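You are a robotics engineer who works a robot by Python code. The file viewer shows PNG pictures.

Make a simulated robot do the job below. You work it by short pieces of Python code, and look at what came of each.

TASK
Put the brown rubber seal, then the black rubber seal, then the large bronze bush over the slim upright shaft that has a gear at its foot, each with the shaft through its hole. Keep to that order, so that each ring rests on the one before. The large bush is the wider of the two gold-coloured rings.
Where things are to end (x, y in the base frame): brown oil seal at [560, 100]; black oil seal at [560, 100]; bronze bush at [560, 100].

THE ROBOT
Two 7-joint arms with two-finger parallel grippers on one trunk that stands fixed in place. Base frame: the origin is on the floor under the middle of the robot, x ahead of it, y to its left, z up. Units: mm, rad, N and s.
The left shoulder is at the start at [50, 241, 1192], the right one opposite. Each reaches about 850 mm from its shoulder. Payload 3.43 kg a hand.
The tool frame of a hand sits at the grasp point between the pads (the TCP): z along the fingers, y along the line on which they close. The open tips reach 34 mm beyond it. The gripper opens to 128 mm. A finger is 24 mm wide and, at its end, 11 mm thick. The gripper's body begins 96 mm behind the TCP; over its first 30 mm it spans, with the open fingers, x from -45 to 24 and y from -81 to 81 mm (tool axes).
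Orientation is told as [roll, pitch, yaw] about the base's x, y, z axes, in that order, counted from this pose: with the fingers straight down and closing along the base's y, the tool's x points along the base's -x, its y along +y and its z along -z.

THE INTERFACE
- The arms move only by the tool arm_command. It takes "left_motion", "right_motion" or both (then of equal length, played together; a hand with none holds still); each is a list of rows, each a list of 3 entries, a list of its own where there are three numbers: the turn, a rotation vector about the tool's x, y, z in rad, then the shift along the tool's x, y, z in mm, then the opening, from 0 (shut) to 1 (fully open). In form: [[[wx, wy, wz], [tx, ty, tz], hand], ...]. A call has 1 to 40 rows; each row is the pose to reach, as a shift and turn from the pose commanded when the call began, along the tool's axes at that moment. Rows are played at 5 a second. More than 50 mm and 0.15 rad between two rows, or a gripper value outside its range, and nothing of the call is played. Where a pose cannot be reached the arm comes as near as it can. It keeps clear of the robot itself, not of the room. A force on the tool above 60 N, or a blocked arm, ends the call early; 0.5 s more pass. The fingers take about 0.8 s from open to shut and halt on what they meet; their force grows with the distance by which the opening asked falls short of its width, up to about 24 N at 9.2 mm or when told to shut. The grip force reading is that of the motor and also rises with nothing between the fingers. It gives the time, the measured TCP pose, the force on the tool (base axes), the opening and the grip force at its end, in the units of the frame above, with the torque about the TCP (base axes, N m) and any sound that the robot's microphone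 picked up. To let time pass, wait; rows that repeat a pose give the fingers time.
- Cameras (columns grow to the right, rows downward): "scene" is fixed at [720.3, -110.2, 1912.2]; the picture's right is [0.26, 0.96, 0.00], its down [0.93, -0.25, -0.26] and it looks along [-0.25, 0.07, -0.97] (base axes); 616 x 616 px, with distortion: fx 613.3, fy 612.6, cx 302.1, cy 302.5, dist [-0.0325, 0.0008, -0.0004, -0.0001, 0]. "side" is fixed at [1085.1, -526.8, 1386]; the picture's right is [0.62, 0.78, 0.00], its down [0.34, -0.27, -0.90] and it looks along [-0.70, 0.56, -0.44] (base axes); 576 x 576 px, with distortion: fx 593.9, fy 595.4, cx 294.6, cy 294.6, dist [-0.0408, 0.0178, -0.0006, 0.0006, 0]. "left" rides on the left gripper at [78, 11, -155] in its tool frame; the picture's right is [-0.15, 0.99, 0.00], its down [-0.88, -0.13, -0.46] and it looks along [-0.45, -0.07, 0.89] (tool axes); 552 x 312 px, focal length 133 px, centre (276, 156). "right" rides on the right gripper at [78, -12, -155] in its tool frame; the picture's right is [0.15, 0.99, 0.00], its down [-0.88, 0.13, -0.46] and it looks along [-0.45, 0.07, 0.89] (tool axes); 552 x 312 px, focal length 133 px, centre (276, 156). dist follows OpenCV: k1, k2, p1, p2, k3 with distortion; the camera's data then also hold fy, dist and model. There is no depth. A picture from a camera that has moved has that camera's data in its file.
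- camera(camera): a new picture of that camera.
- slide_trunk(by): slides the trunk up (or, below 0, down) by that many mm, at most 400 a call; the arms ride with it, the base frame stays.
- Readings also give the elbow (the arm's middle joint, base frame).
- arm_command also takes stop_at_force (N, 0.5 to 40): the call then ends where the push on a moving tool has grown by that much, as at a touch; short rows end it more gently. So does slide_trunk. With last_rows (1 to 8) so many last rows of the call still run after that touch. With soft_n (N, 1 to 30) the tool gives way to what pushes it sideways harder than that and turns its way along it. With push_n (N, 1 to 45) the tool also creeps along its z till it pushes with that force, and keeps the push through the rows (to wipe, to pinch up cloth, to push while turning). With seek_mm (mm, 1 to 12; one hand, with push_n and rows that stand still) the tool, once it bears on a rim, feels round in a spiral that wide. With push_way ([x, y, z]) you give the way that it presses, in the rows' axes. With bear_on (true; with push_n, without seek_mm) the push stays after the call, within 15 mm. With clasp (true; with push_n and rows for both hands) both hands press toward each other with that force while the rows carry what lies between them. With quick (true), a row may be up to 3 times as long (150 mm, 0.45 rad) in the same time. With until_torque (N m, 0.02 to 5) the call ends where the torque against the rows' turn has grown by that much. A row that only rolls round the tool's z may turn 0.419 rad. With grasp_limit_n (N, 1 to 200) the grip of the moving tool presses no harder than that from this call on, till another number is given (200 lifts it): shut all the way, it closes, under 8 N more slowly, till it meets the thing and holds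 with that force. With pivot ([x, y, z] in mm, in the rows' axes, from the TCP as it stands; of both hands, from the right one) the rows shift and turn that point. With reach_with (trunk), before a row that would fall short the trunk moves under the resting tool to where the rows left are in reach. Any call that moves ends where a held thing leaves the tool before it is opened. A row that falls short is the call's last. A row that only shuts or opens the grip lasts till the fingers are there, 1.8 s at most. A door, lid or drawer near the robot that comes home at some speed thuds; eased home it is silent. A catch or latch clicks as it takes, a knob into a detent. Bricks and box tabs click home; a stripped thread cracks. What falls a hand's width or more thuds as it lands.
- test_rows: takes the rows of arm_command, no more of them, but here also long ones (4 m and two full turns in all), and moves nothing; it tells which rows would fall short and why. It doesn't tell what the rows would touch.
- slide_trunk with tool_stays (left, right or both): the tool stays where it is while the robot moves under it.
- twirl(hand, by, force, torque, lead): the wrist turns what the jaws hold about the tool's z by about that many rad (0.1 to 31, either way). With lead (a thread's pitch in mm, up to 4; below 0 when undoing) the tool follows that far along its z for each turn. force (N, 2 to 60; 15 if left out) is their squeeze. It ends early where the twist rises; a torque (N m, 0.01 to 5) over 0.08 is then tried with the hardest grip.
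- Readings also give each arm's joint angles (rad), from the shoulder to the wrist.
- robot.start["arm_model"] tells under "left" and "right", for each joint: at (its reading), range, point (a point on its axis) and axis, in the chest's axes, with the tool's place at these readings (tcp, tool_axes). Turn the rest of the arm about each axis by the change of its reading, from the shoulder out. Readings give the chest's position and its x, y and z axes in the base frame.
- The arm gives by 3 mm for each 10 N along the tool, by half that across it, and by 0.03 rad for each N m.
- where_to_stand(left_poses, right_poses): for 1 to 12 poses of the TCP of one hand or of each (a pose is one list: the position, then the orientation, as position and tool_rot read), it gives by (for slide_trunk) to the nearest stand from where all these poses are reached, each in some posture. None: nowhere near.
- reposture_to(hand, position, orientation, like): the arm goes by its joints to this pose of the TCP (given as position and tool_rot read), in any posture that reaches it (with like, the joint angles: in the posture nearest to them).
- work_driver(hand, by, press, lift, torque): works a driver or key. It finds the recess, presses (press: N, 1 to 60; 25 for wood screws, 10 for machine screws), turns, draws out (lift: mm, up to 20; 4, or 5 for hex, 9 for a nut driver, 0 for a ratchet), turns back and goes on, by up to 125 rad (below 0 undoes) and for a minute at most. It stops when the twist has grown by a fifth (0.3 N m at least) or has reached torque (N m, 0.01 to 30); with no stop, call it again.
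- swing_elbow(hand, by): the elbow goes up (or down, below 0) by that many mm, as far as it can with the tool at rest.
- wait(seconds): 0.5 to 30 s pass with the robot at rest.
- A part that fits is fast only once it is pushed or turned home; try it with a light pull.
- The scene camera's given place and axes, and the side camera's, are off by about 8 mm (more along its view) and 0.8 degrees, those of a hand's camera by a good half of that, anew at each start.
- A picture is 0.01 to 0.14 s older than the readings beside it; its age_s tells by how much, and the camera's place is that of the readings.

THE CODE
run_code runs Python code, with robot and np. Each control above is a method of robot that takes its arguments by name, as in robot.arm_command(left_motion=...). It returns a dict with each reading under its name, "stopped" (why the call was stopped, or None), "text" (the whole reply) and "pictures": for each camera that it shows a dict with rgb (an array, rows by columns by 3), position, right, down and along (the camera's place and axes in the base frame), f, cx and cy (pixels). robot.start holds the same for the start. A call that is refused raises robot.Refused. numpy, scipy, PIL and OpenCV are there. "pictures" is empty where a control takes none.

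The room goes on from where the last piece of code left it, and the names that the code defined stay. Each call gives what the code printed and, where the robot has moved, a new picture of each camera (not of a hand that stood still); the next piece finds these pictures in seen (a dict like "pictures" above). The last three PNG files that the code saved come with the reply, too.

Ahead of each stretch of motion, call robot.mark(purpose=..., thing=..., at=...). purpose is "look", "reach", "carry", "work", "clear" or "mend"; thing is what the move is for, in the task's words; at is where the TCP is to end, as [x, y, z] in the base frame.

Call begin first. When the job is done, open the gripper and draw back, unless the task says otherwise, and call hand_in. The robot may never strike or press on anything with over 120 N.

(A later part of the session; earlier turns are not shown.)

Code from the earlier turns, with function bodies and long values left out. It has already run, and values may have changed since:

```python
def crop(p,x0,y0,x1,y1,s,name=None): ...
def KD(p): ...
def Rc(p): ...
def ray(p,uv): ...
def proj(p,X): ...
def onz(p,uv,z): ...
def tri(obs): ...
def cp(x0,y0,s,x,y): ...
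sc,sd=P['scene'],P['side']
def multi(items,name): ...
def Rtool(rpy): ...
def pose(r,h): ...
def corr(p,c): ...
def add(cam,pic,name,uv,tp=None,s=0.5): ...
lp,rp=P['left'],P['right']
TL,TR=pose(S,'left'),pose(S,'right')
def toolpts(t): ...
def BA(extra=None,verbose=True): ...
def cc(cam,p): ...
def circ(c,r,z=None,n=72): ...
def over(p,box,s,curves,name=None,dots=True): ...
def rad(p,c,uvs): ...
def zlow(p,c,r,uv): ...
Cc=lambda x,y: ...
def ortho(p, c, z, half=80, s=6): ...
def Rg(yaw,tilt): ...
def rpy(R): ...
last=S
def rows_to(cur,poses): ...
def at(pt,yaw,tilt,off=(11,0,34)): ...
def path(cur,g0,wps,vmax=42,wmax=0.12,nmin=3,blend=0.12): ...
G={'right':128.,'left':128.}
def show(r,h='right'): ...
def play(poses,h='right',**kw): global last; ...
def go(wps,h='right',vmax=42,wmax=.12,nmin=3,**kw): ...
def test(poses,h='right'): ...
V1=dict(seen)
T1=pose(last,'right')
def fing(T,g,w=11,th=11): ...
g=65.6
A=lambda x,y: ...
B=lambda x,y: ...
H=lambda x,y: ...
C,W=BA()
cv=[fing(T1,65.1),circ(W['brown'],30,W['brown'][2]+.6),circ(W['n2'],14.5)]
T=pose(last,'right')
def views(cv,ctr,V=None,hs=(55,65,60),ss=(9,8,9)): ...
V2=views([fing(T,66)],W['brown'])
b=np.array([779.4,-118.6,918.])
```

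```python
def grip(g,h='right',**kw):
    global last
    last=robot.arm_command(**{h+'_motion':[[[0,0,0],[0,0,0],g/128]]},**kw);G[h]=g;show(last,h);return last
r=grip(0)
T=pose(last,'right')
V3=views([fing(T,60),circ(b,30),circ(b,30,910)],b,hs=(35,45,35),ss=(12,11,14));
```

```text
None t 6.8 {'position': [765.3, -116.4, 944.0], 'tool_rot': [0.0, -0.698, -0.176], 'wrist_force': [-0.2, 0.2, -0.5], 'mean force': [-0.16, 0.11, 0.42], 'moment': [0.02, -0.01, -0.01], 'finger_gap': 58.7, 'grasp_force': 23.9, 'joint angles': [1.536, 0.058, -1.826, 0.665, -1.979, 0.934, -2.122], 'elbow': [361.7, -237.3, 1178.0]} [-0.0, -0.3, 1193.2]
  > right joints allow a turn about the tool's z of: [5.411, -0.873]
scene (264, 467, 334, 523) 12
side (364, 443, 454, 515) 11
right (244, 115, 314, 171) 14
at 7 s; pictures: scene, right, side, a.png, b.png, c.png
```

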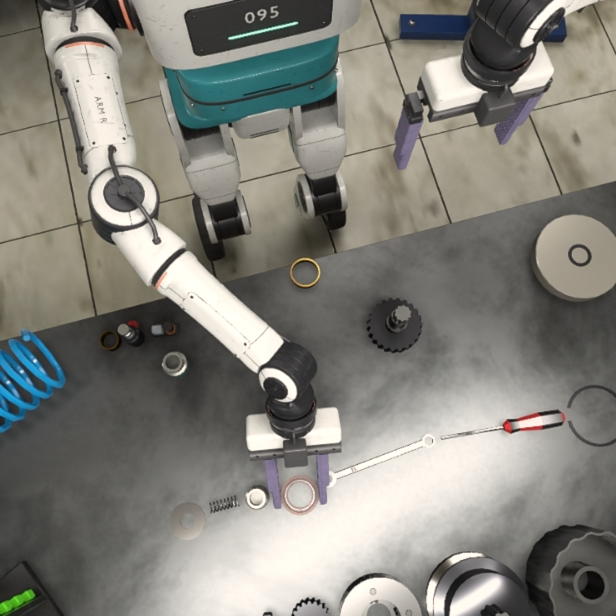

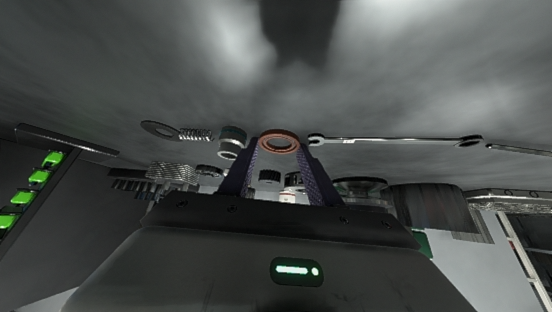

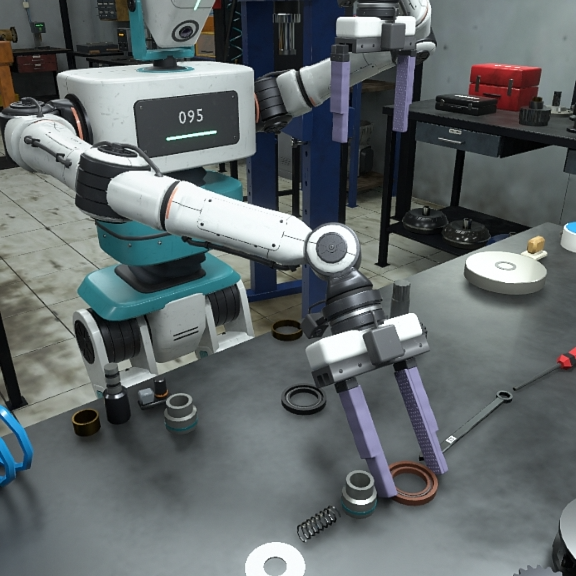

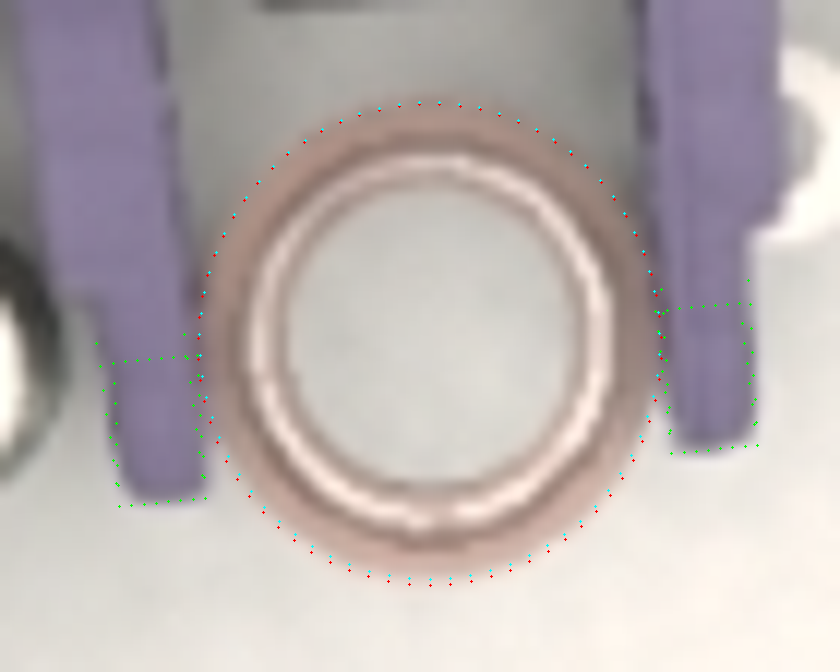

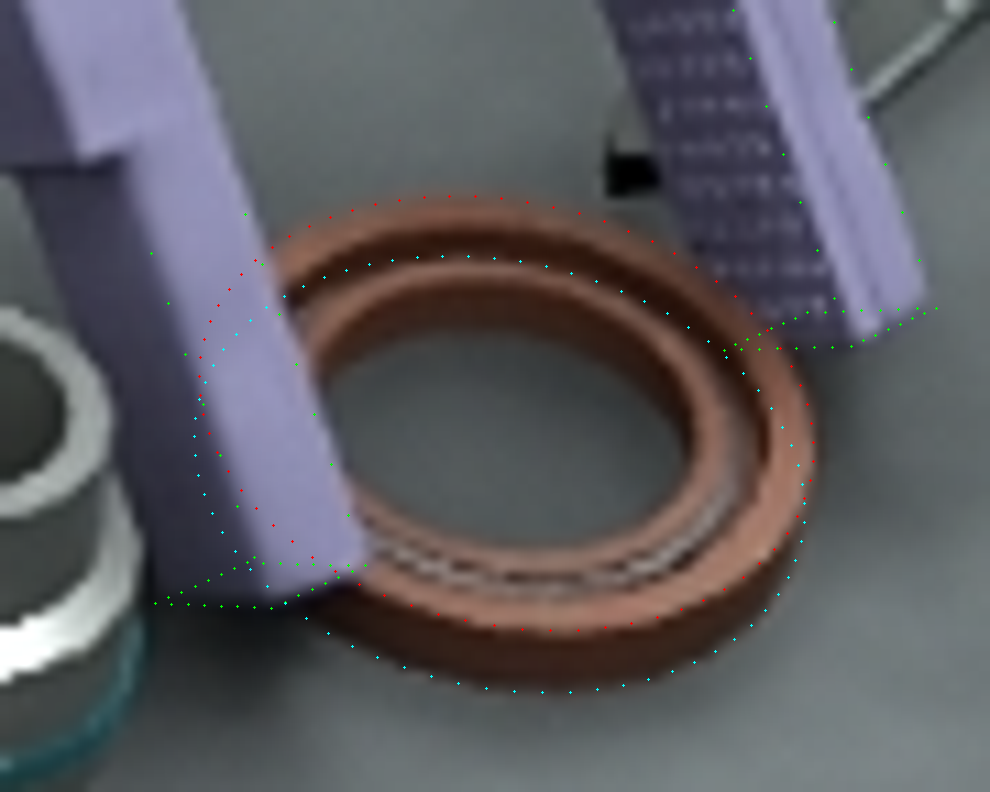

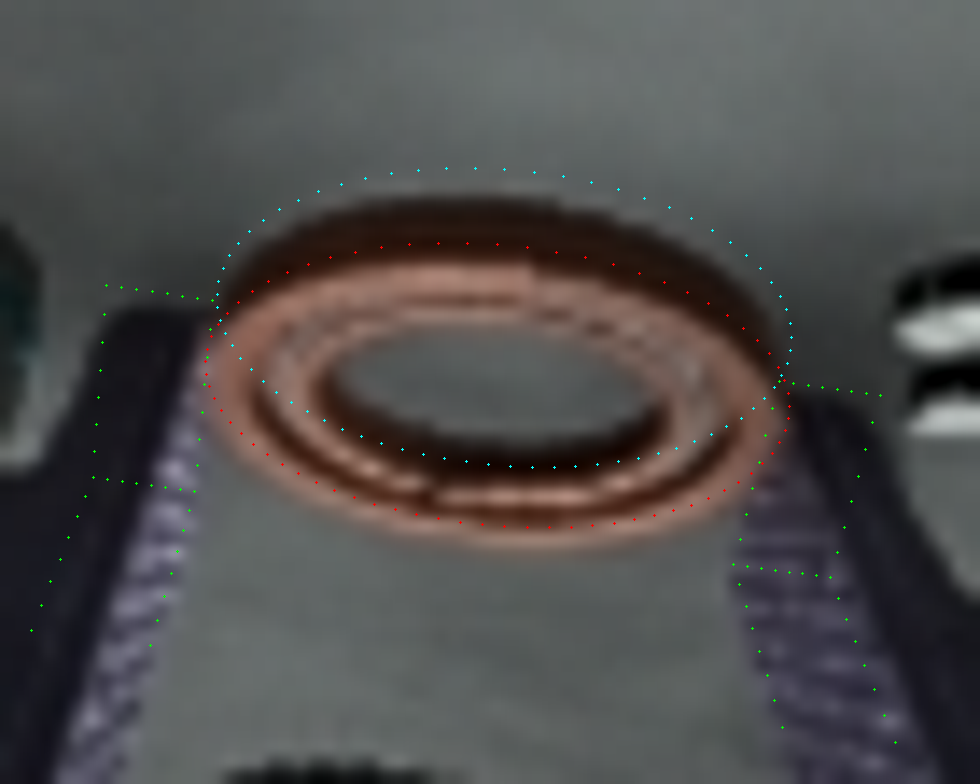

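```python
Tg=pose(last,'right')
offB=Tg[1].T@(np.array([779.4,-118.4,910.])-Tg[0]);print('ring bottom centre in tool',offB)
from scipy.spatial import cKDTree
def boxpts(lo,hi,st=6):
    return np.array(np.meshgrid(*[np.linspace(a,b,int((b-a)/st)+2) for a,b in zip(lo,hi)])).reshape(3,-1).T
def hand(g): return np.vstack([boxpts([-26,-72,-150],[26,72,-96]),boxpts([-45,-18,-145],[0,18,-96]),boxpts([-40,-40,-280],[40,40,-150],10),boxpts([-12,g/2,-110],[12,g/2+17,34]),boxpts([-12,-g/2-17,-110],[12,-g/2,34]),boxpts([40,-35,-185],[100,35,-140],10)])
LT=cKDTree(hand(128)@TL[1].T+TL[0]);RH=hand(75)
def clr(pp): return [int(LT.query(RH@R.T+p)[0].min()) for p,R,g in pp]
sh=np.array([560.2,103.])
w=[(*at([778,-117,950],-10,40,offB),0),(*at([690,-25,1022],25,40,offB),0),(*at([600,62,1036],47,40,offB),0),(*at([*sh,1021],50,40,offB),0)]
pp=path(pose(last,'right'),0,w,vmax=32,wmax=.1);print(clr(pp))
t=robot.test_rows(right_motion=rows_to(pose(last,'right'),pp+[(*at([*sh,931],50,40,offB),0)]))['text'];print(t)
if t.startswith('every') and min(clr(pp))>25:
    robot.mark(purpose='carry',thing='brown rubber seal',at=list(map(float,at([*sh,931],50,40,offB)[0])))
    play(pp)
    T=pose(last,'right');c=T[0]+T[1]@offB;print(c)
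    V4=views([fing(T,60),circ(c,30,c[2]+8),circ(c,30),circ(W['top'],12.5),circ(W['top'],16.5,950)],c-[0,0,20],hs=(45,55,45),ss=(11,10,12));
```

```text
ring bottom centre in tool [10.94751724  0.49970428 35.1953429 ]
[217, 212, 208, 203, 198, 196, 196, 196, 179, 162, 143, 121, 96, 70, 52, 45]
every row is in reach
None t 10.4 {'position': [549.5, 92.8, 1054.0], 'tool_rot': [0.0, -0.702, 0.878], 'wrist_force': [-0.3, -1.5, -0.6], 'moment': [0.0, 0.0, -0.02], 'finger_gap': 58.7, 'grasp_force': 23.6, 'joint angles': [1.738, 0.279, -1.653, 1.571, -1.737, 0.902, -2.618], 'elbow': [350.5, -307.6, 1242.9]} [0.1, -0.3, 1192.9]
  > right joints allow a turn about the tool's z of: [6.109, -0.349]
[ 558.29237531  104.17499688 1020.05720132]
scene (357, 277, 447, 349) 11
side (346, 244, 456, 332) 10
right (236, 93, 326, 165) 12
at 10 s; pictures: scene, right, side, a.png, b.png, c.png
```

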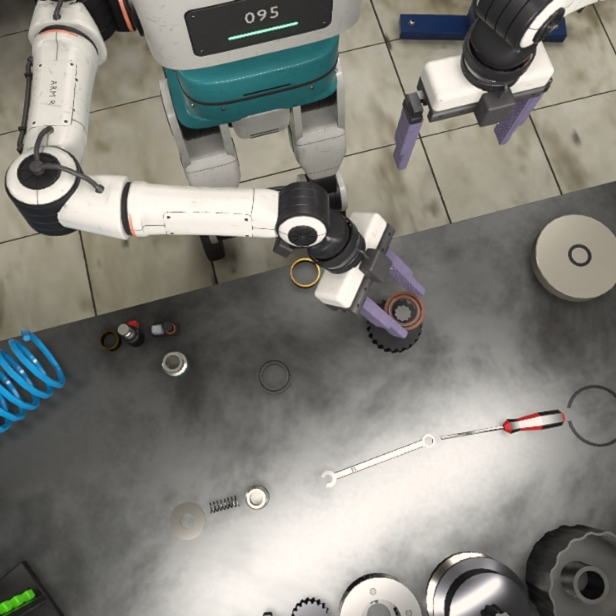

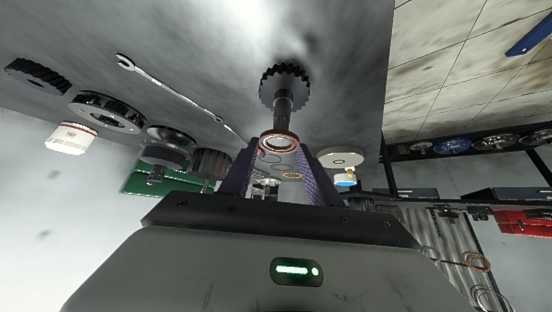

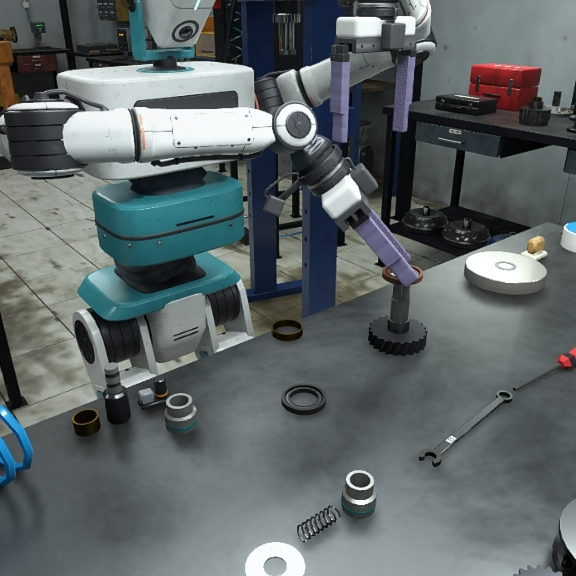

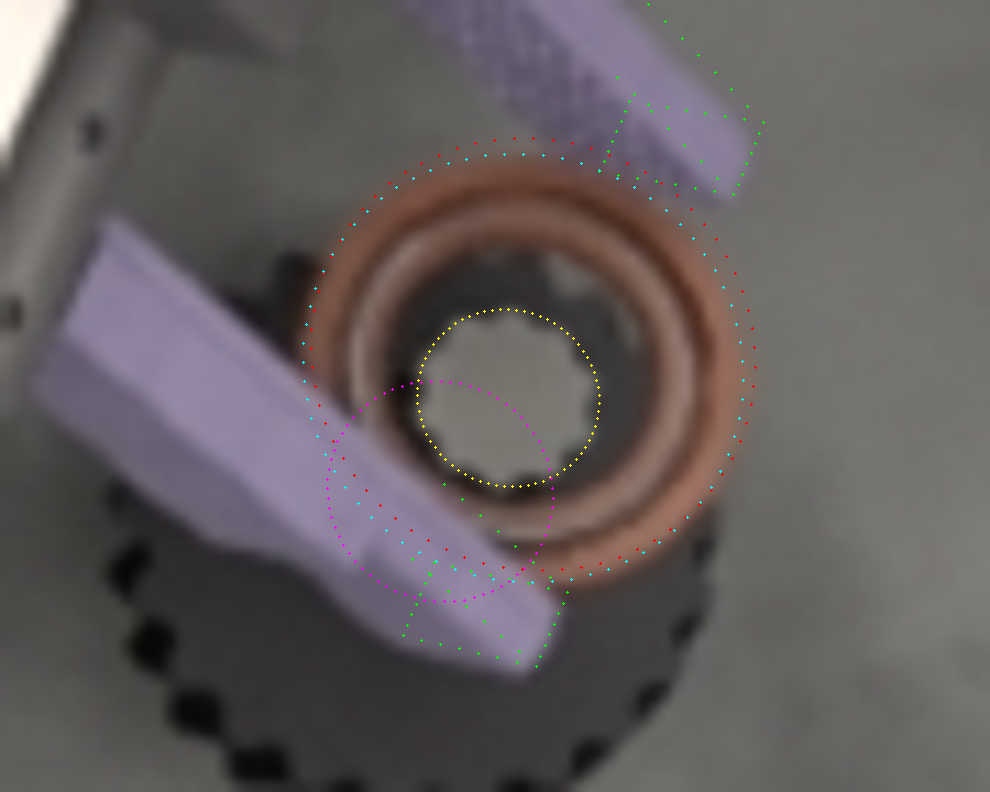

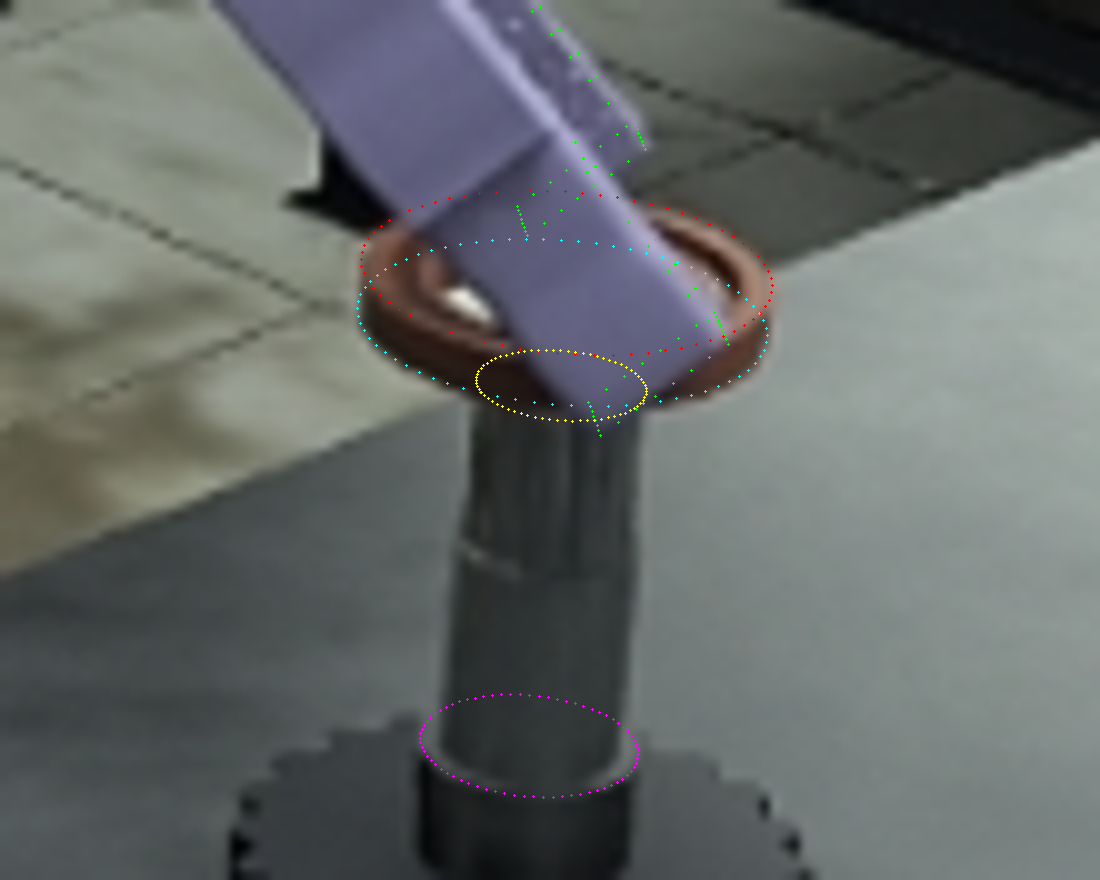

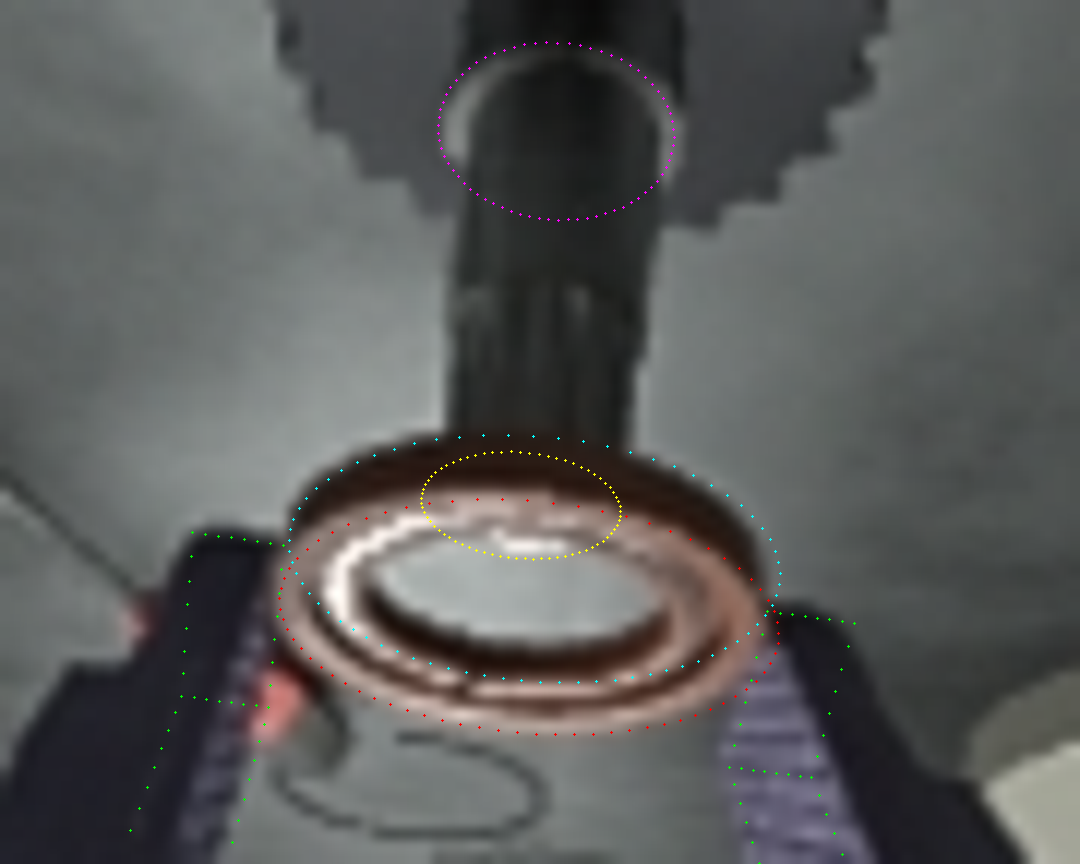

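```python
A=lambda x,y:cp(357,277,11,x,y);B=lambda x,y:cp(346,244,10,x,y)
X,e=tri([(cc('scene',V4['scene']),A(522,371)),(cc('side',V4['side']),B(567,274))]);print(X,e)
views([circ(X,30),circ(X,30,X[2]-8),circ(X,19,X[2]-1),circ(W['top'],12.5),circ(W['top'],16.5,950)],c-[0,0,20],V4,hs=(45,55,45),ss=(11,10,12));
```

```text
[ 560.47323048  101.77896659 1028.93535357] [array([0., 0.]), array([-0., -0.])]
scene (357, 277, 447, 349) 11
side (346, 244, 456, 332) 10
right (236, 93, 326, 165) 12
at 10 s; pictures: a.png, b.png, c.png
```

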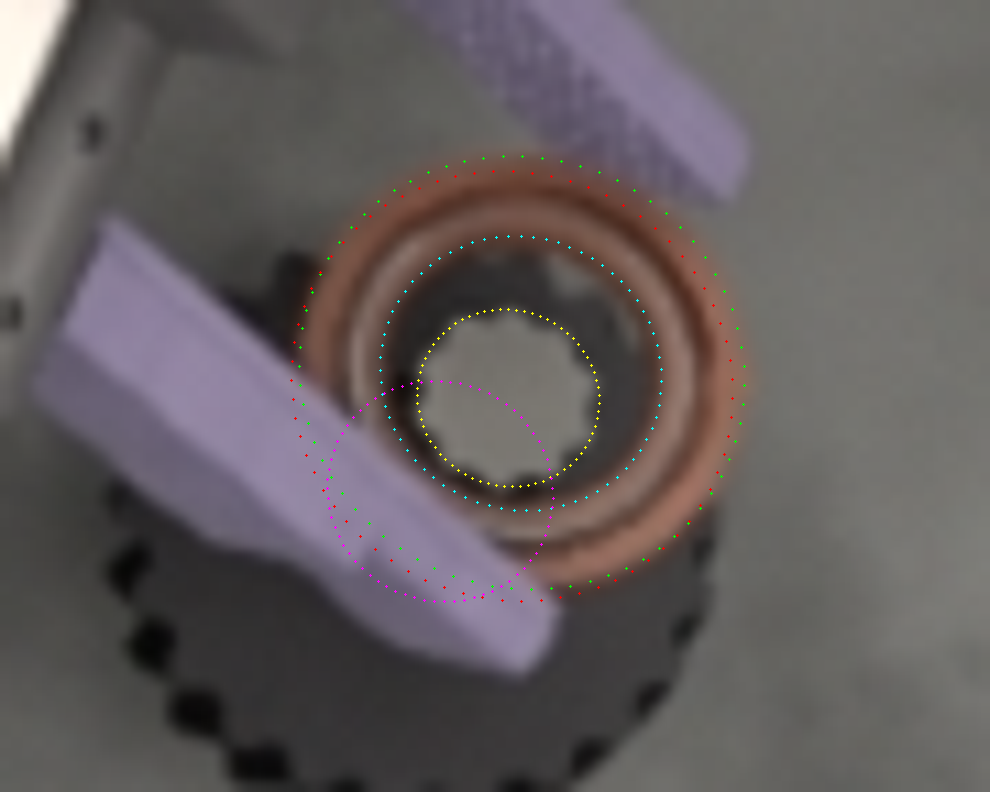

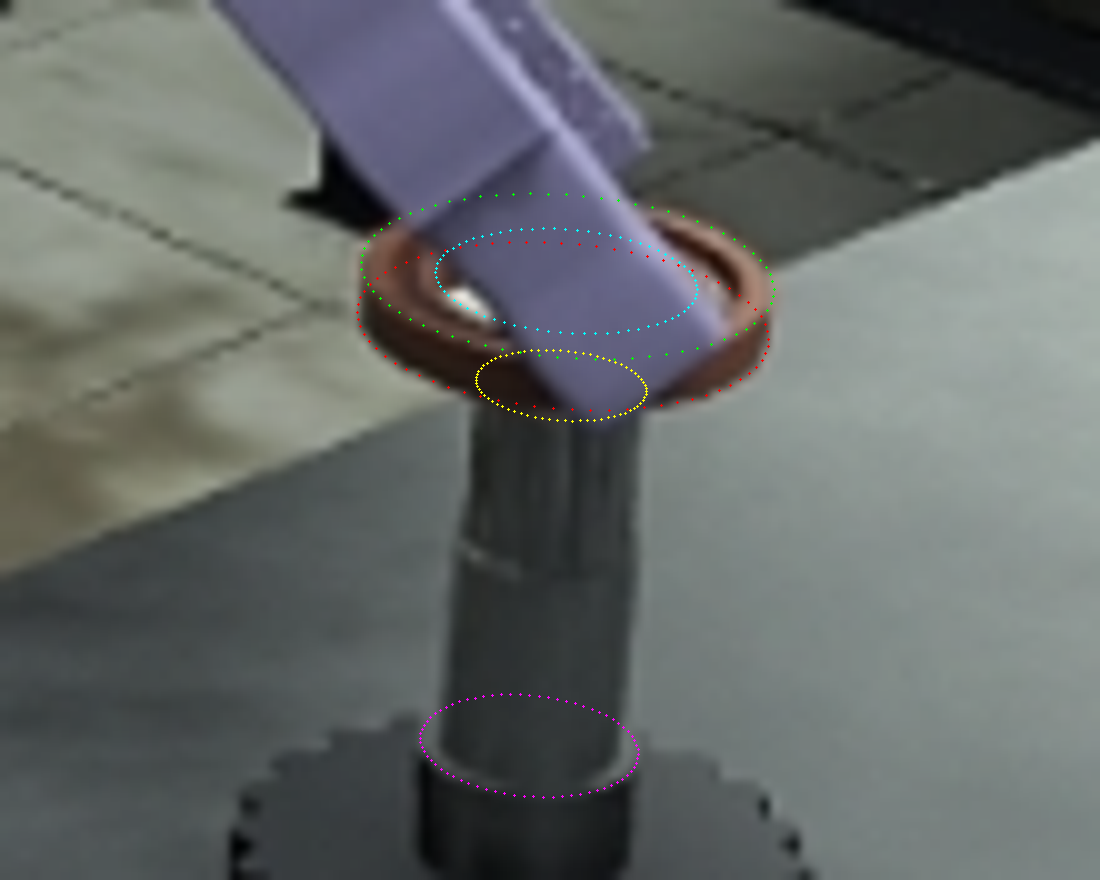

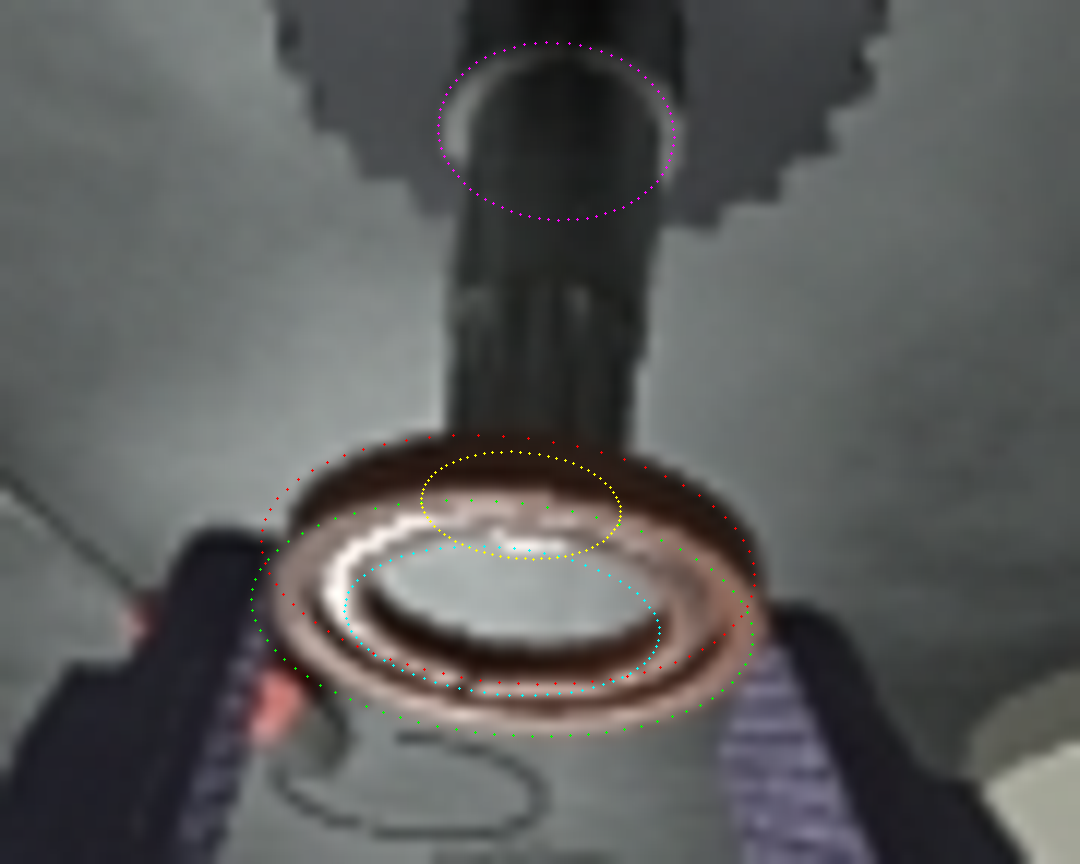

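```python
def shift(d,R,g=None,h='right',vmax=15,**kw):
    global last
    g=G[h] if g is None else g
    cur=(np.zeros(3),R)
    last=robot.arm_command(**{h+'_motion':rows_to(cur,path(cur,G[h],[(np.array(d,float),R,g)],vmax))},**kw);G[h]=g;show(last,h);return last
r=shift([-.2,.7,-65],Rg(50,40),vmax=12)
T=pose(last,'right');c=T[0]+T[1]@offB;print(c)
X=np.array([560.2,103.1,964])
V5=views([circ(X,30),circ(X,30,X[2]-8),circ(X,19,X[2]-1),circ(W['top'],12.5),circ(W['top'],16.5,950)],X,hs=(45,55,45),ss=(11,10,12));
```

```text
None t 12.3 {'position': [551.6, 92.4, 990.8], 'tool_rot': [-0.002, -0.708, 0.879], 'wrist_force': [1.3, 0.0, 2.7], 'moment': [0.04, -0.1, 0.0], 'finger_gap': 58.7, 'grasp_force': 23.7, 'joint angles': [1.635, 0.276, -1.723, 1.583, -1.883, 0.812, -2.552], 'elbow': [352.8, -305.5, 1207.1]} [-0.2, -0.4, 1193.0]
  > right joints allow a turn about the tool's z of: [6.283, -0.524]
[560.56534131 103.89598075 956.94331555]
scene (353, 283, 443, 355) 11
side (344, 266, 454, 354) 10
right (233, 108, 323, 180) 12
at 12 s; pictures: scene, right, side, a.png, b.png, c.png
```

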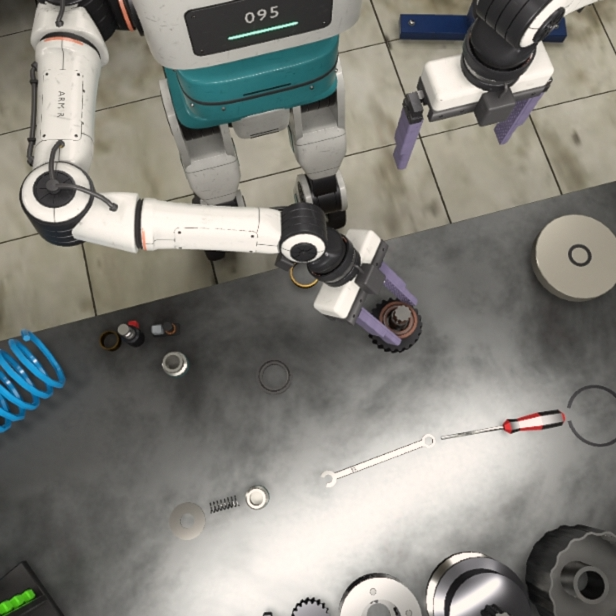

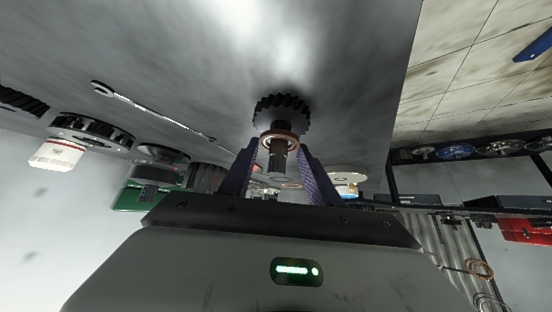

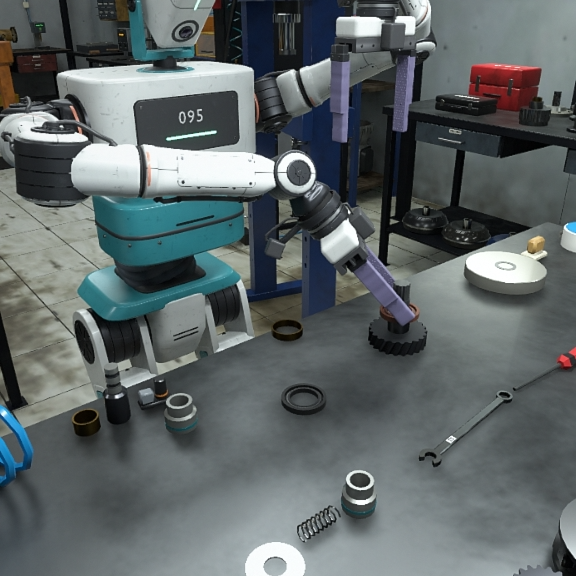

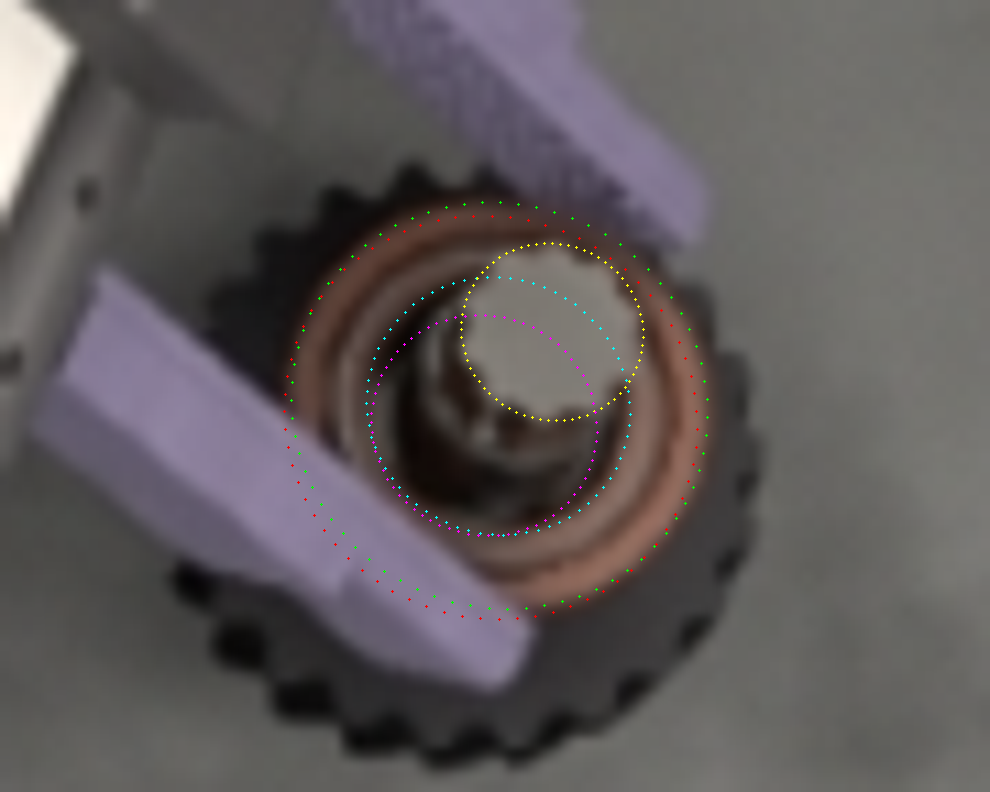

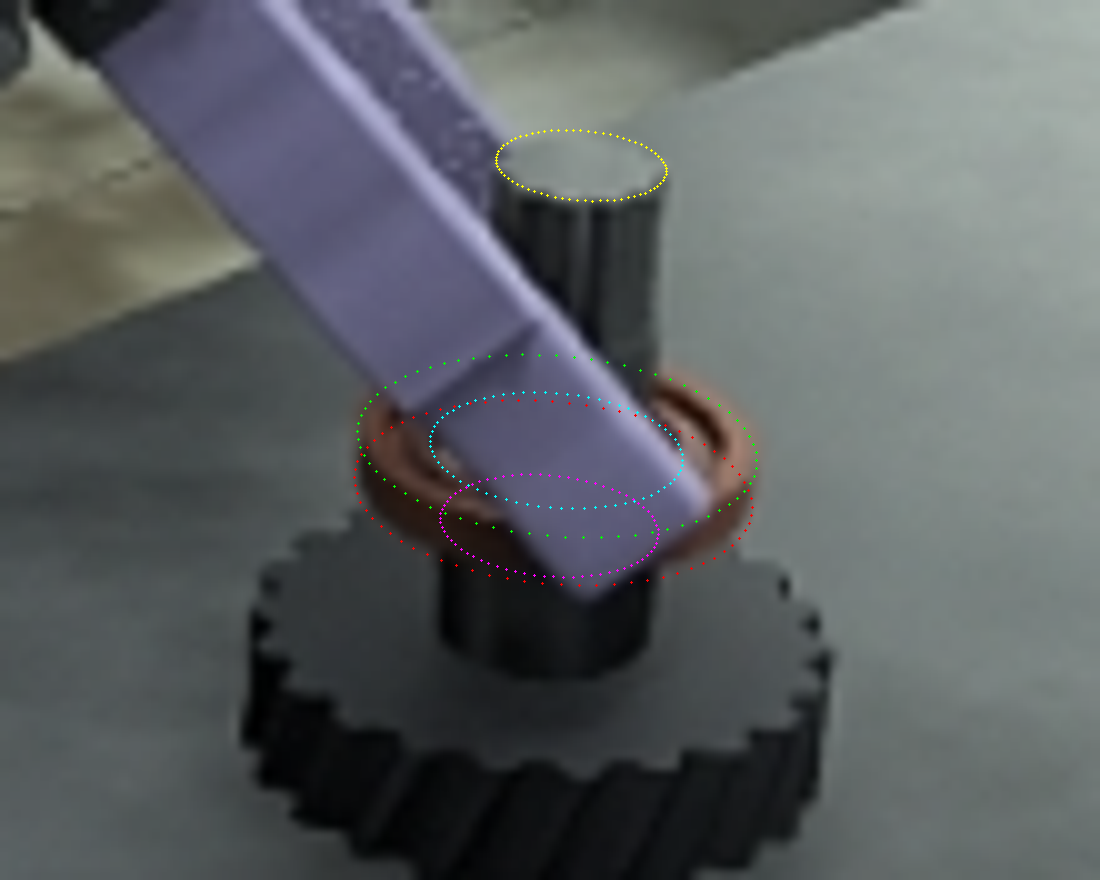

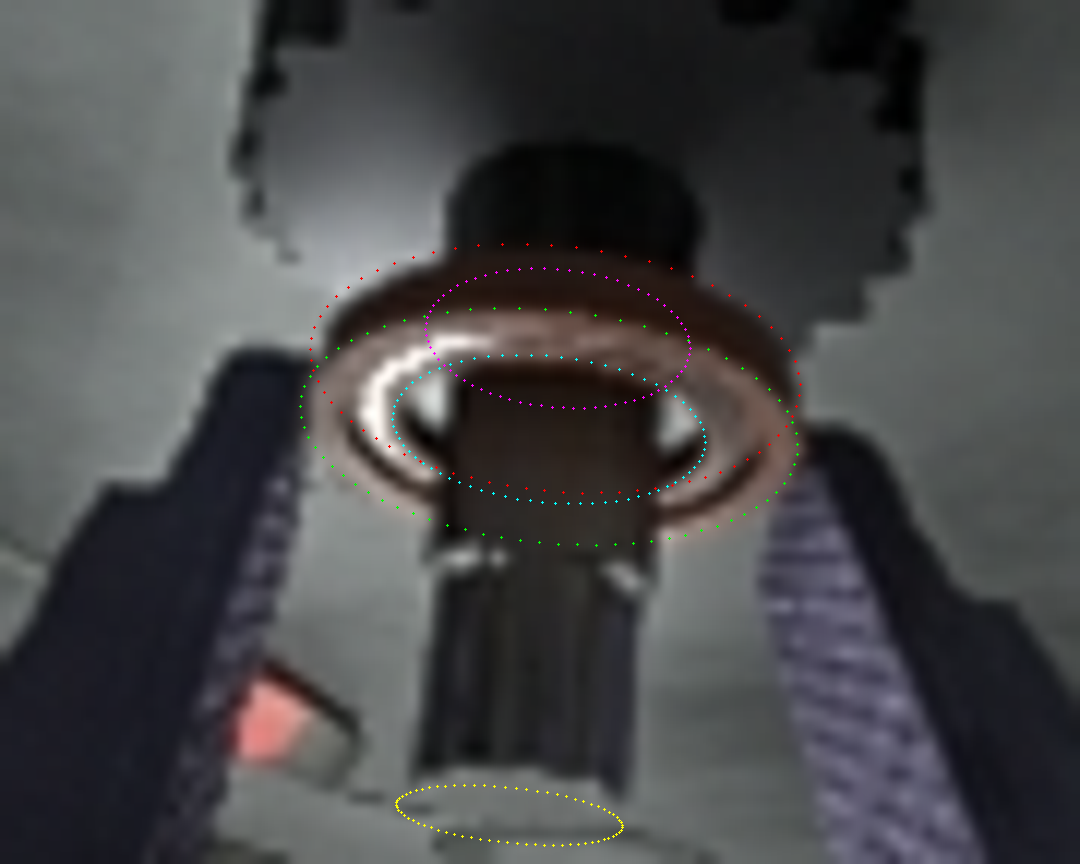

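```python
last=robot.wait(seconds=0.5);show(last)
```

```text
None t 12.8 {'position': [551.6, 92.4, 990.5], 'tool_rot': [-0.002, -0.708, 0.879], 'wrist_force': [-0.3, 0.2, 2.6], 'mean force': [1.3, -0.16, 2.65], 'moment': [0.0, -0.08, 0.0], 'finger_gap': 58.7, 'grasp_force': 24.2, 'joint angles': [1.635, 0.276, -1.723, 1.583, -1.883, 0.812, -2.552], 'elbow': [352.8, -305.5, 1207.1]} [-0.1, -0.4, 1192.9]
at 13 s; pictures: scene, side
```

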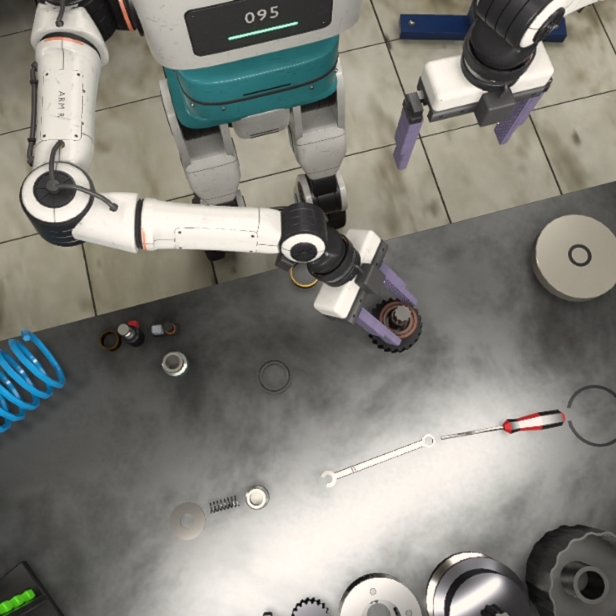

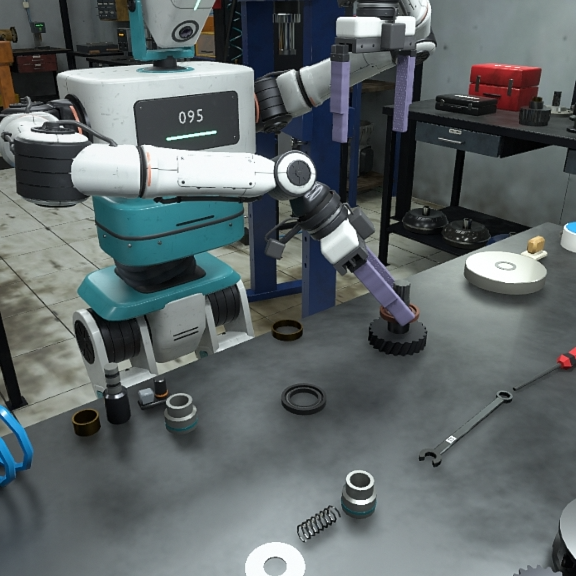

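```python
multi([(V4['right'],245,110,315,180,10),(V5['right'],245,110,315,180,10)],'a.png')
multi([(sd,362,272,434,362,10),(seen['side'],362,272,434,362,10)],'b.png')
L5=robot.camera(camera='left')['pictures']['left']
multi([(lp,230,130,290,190,12),(L5,230,130,290,190,12)],'c.png')
```

```text
at 13 s; pictures: a.png, b.png, c.png
```

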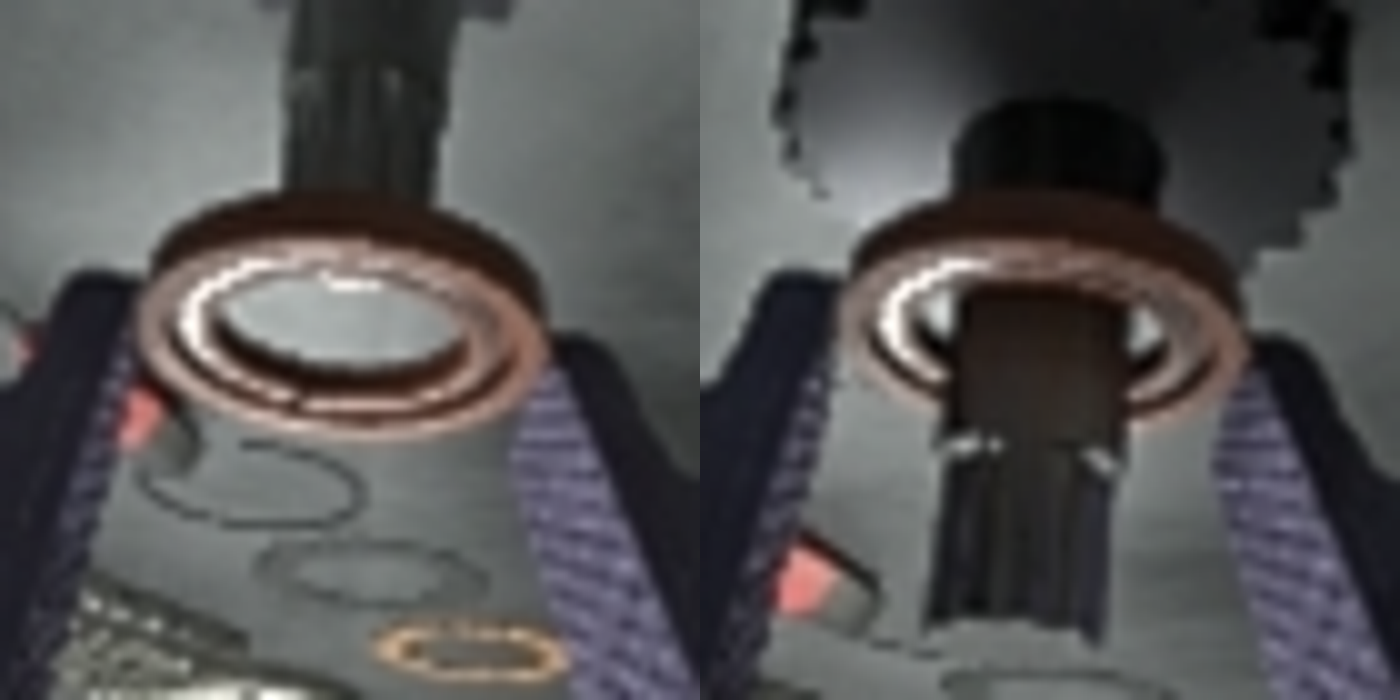

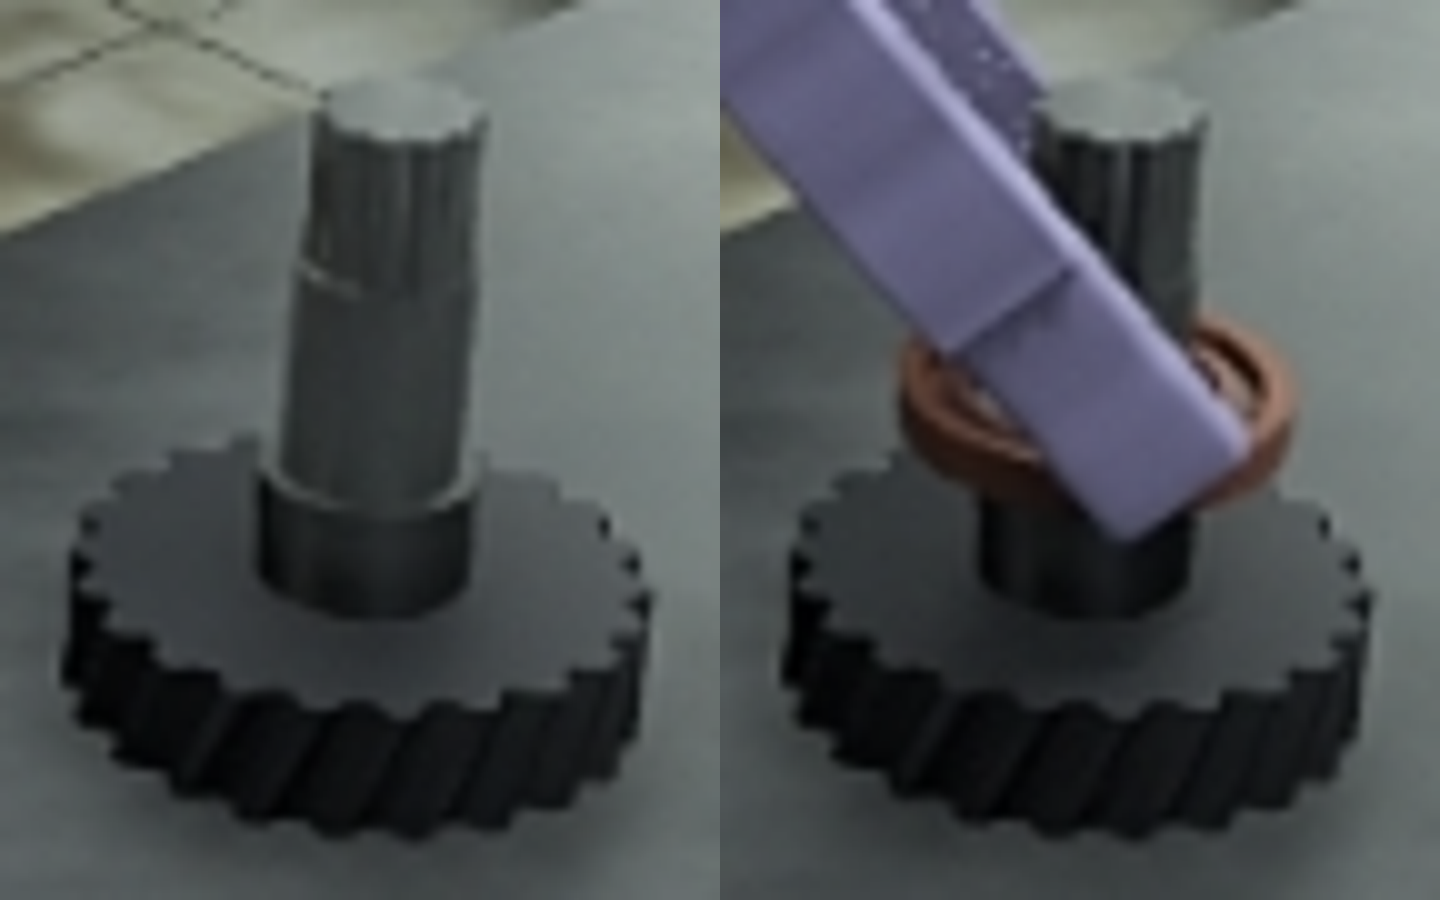

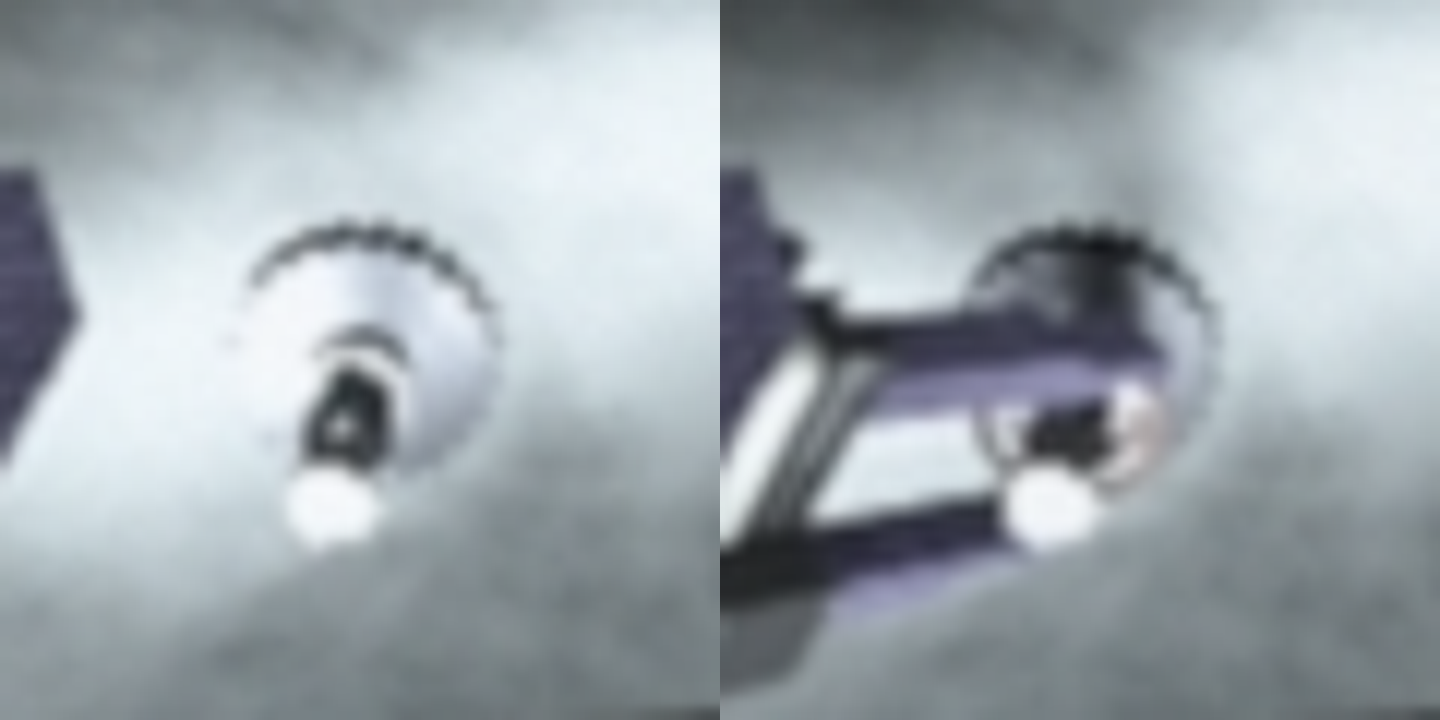

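```python
def steps(ds,R,g=None,h='right',**kw):
    global last
    g=G[h] if g is None else g
    last=robot.arm_command(**{h+'_motion':rows_to((np.zeros(3),R),[(np.array(d,float),R,g) for d in ds])},**kw);G[h]=g;show(last,h);return last
zs=[.8,1.6,2.4,3.2,4.2,5.4,7,9,12,15,18,20.5,22,23,24,25,26]
r=steps([[min(.6,.3*(i+1)),0,-z] for i,z in enumerate(zs)],Rg(50,40),stop_at_force=4)
T=pose(last,'right');c=T[0]+T[1]@offB;print(c)
X=np.array([560.2,103.1,c[2]+8])
V6=views([circ(X,30),circ(X,30,X[2]-8),circ(X,19,X[2]-1),circ(W['top'],12.5),circ(W['top'],16.5,950)],X,hs=(45,55,45),ss=(11,10,12));
```

```text
stopped in row 4 (right hand): the force on the tool changed by as much as was asked; the commanded pose now lies on the row's line, as far along as the tool got t 14.2 {'position': [550.0, 92.3, 989.1], 'tool_rot': [-0.001, -0.702, 0.877], 'wrist_force': [-0.5, 0.4, 0.2], 'moment': [-0.02, -0.02, 0.03], 'finger_gap': 58.7, 'grasp_force': 24.2, 'joint angles': [1.635, 0.274, -1.721, 1.576, -1.873, 0.815, -2.56], 'elbow': [351.8, -307.9, 1211.4]} [-0.0, -0.3, 1192.9]
  > right joints allow a turn about the tool's z of: [6.283, -0.524]
  > stopped in row 4 (right hand): the force on the tool changed by as much as was asked; the commanded pose now lies on the row's line, as far along as the tool got
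[558.8310042  103.64393198 955.15683321]
scene (353, 283, 443, 355) 11
side (344, 266, 454, 354) 10
right (234, 107, 324, 179) 12
at 14 s; pictures: scene, side, a.png, b.png, c.png
```

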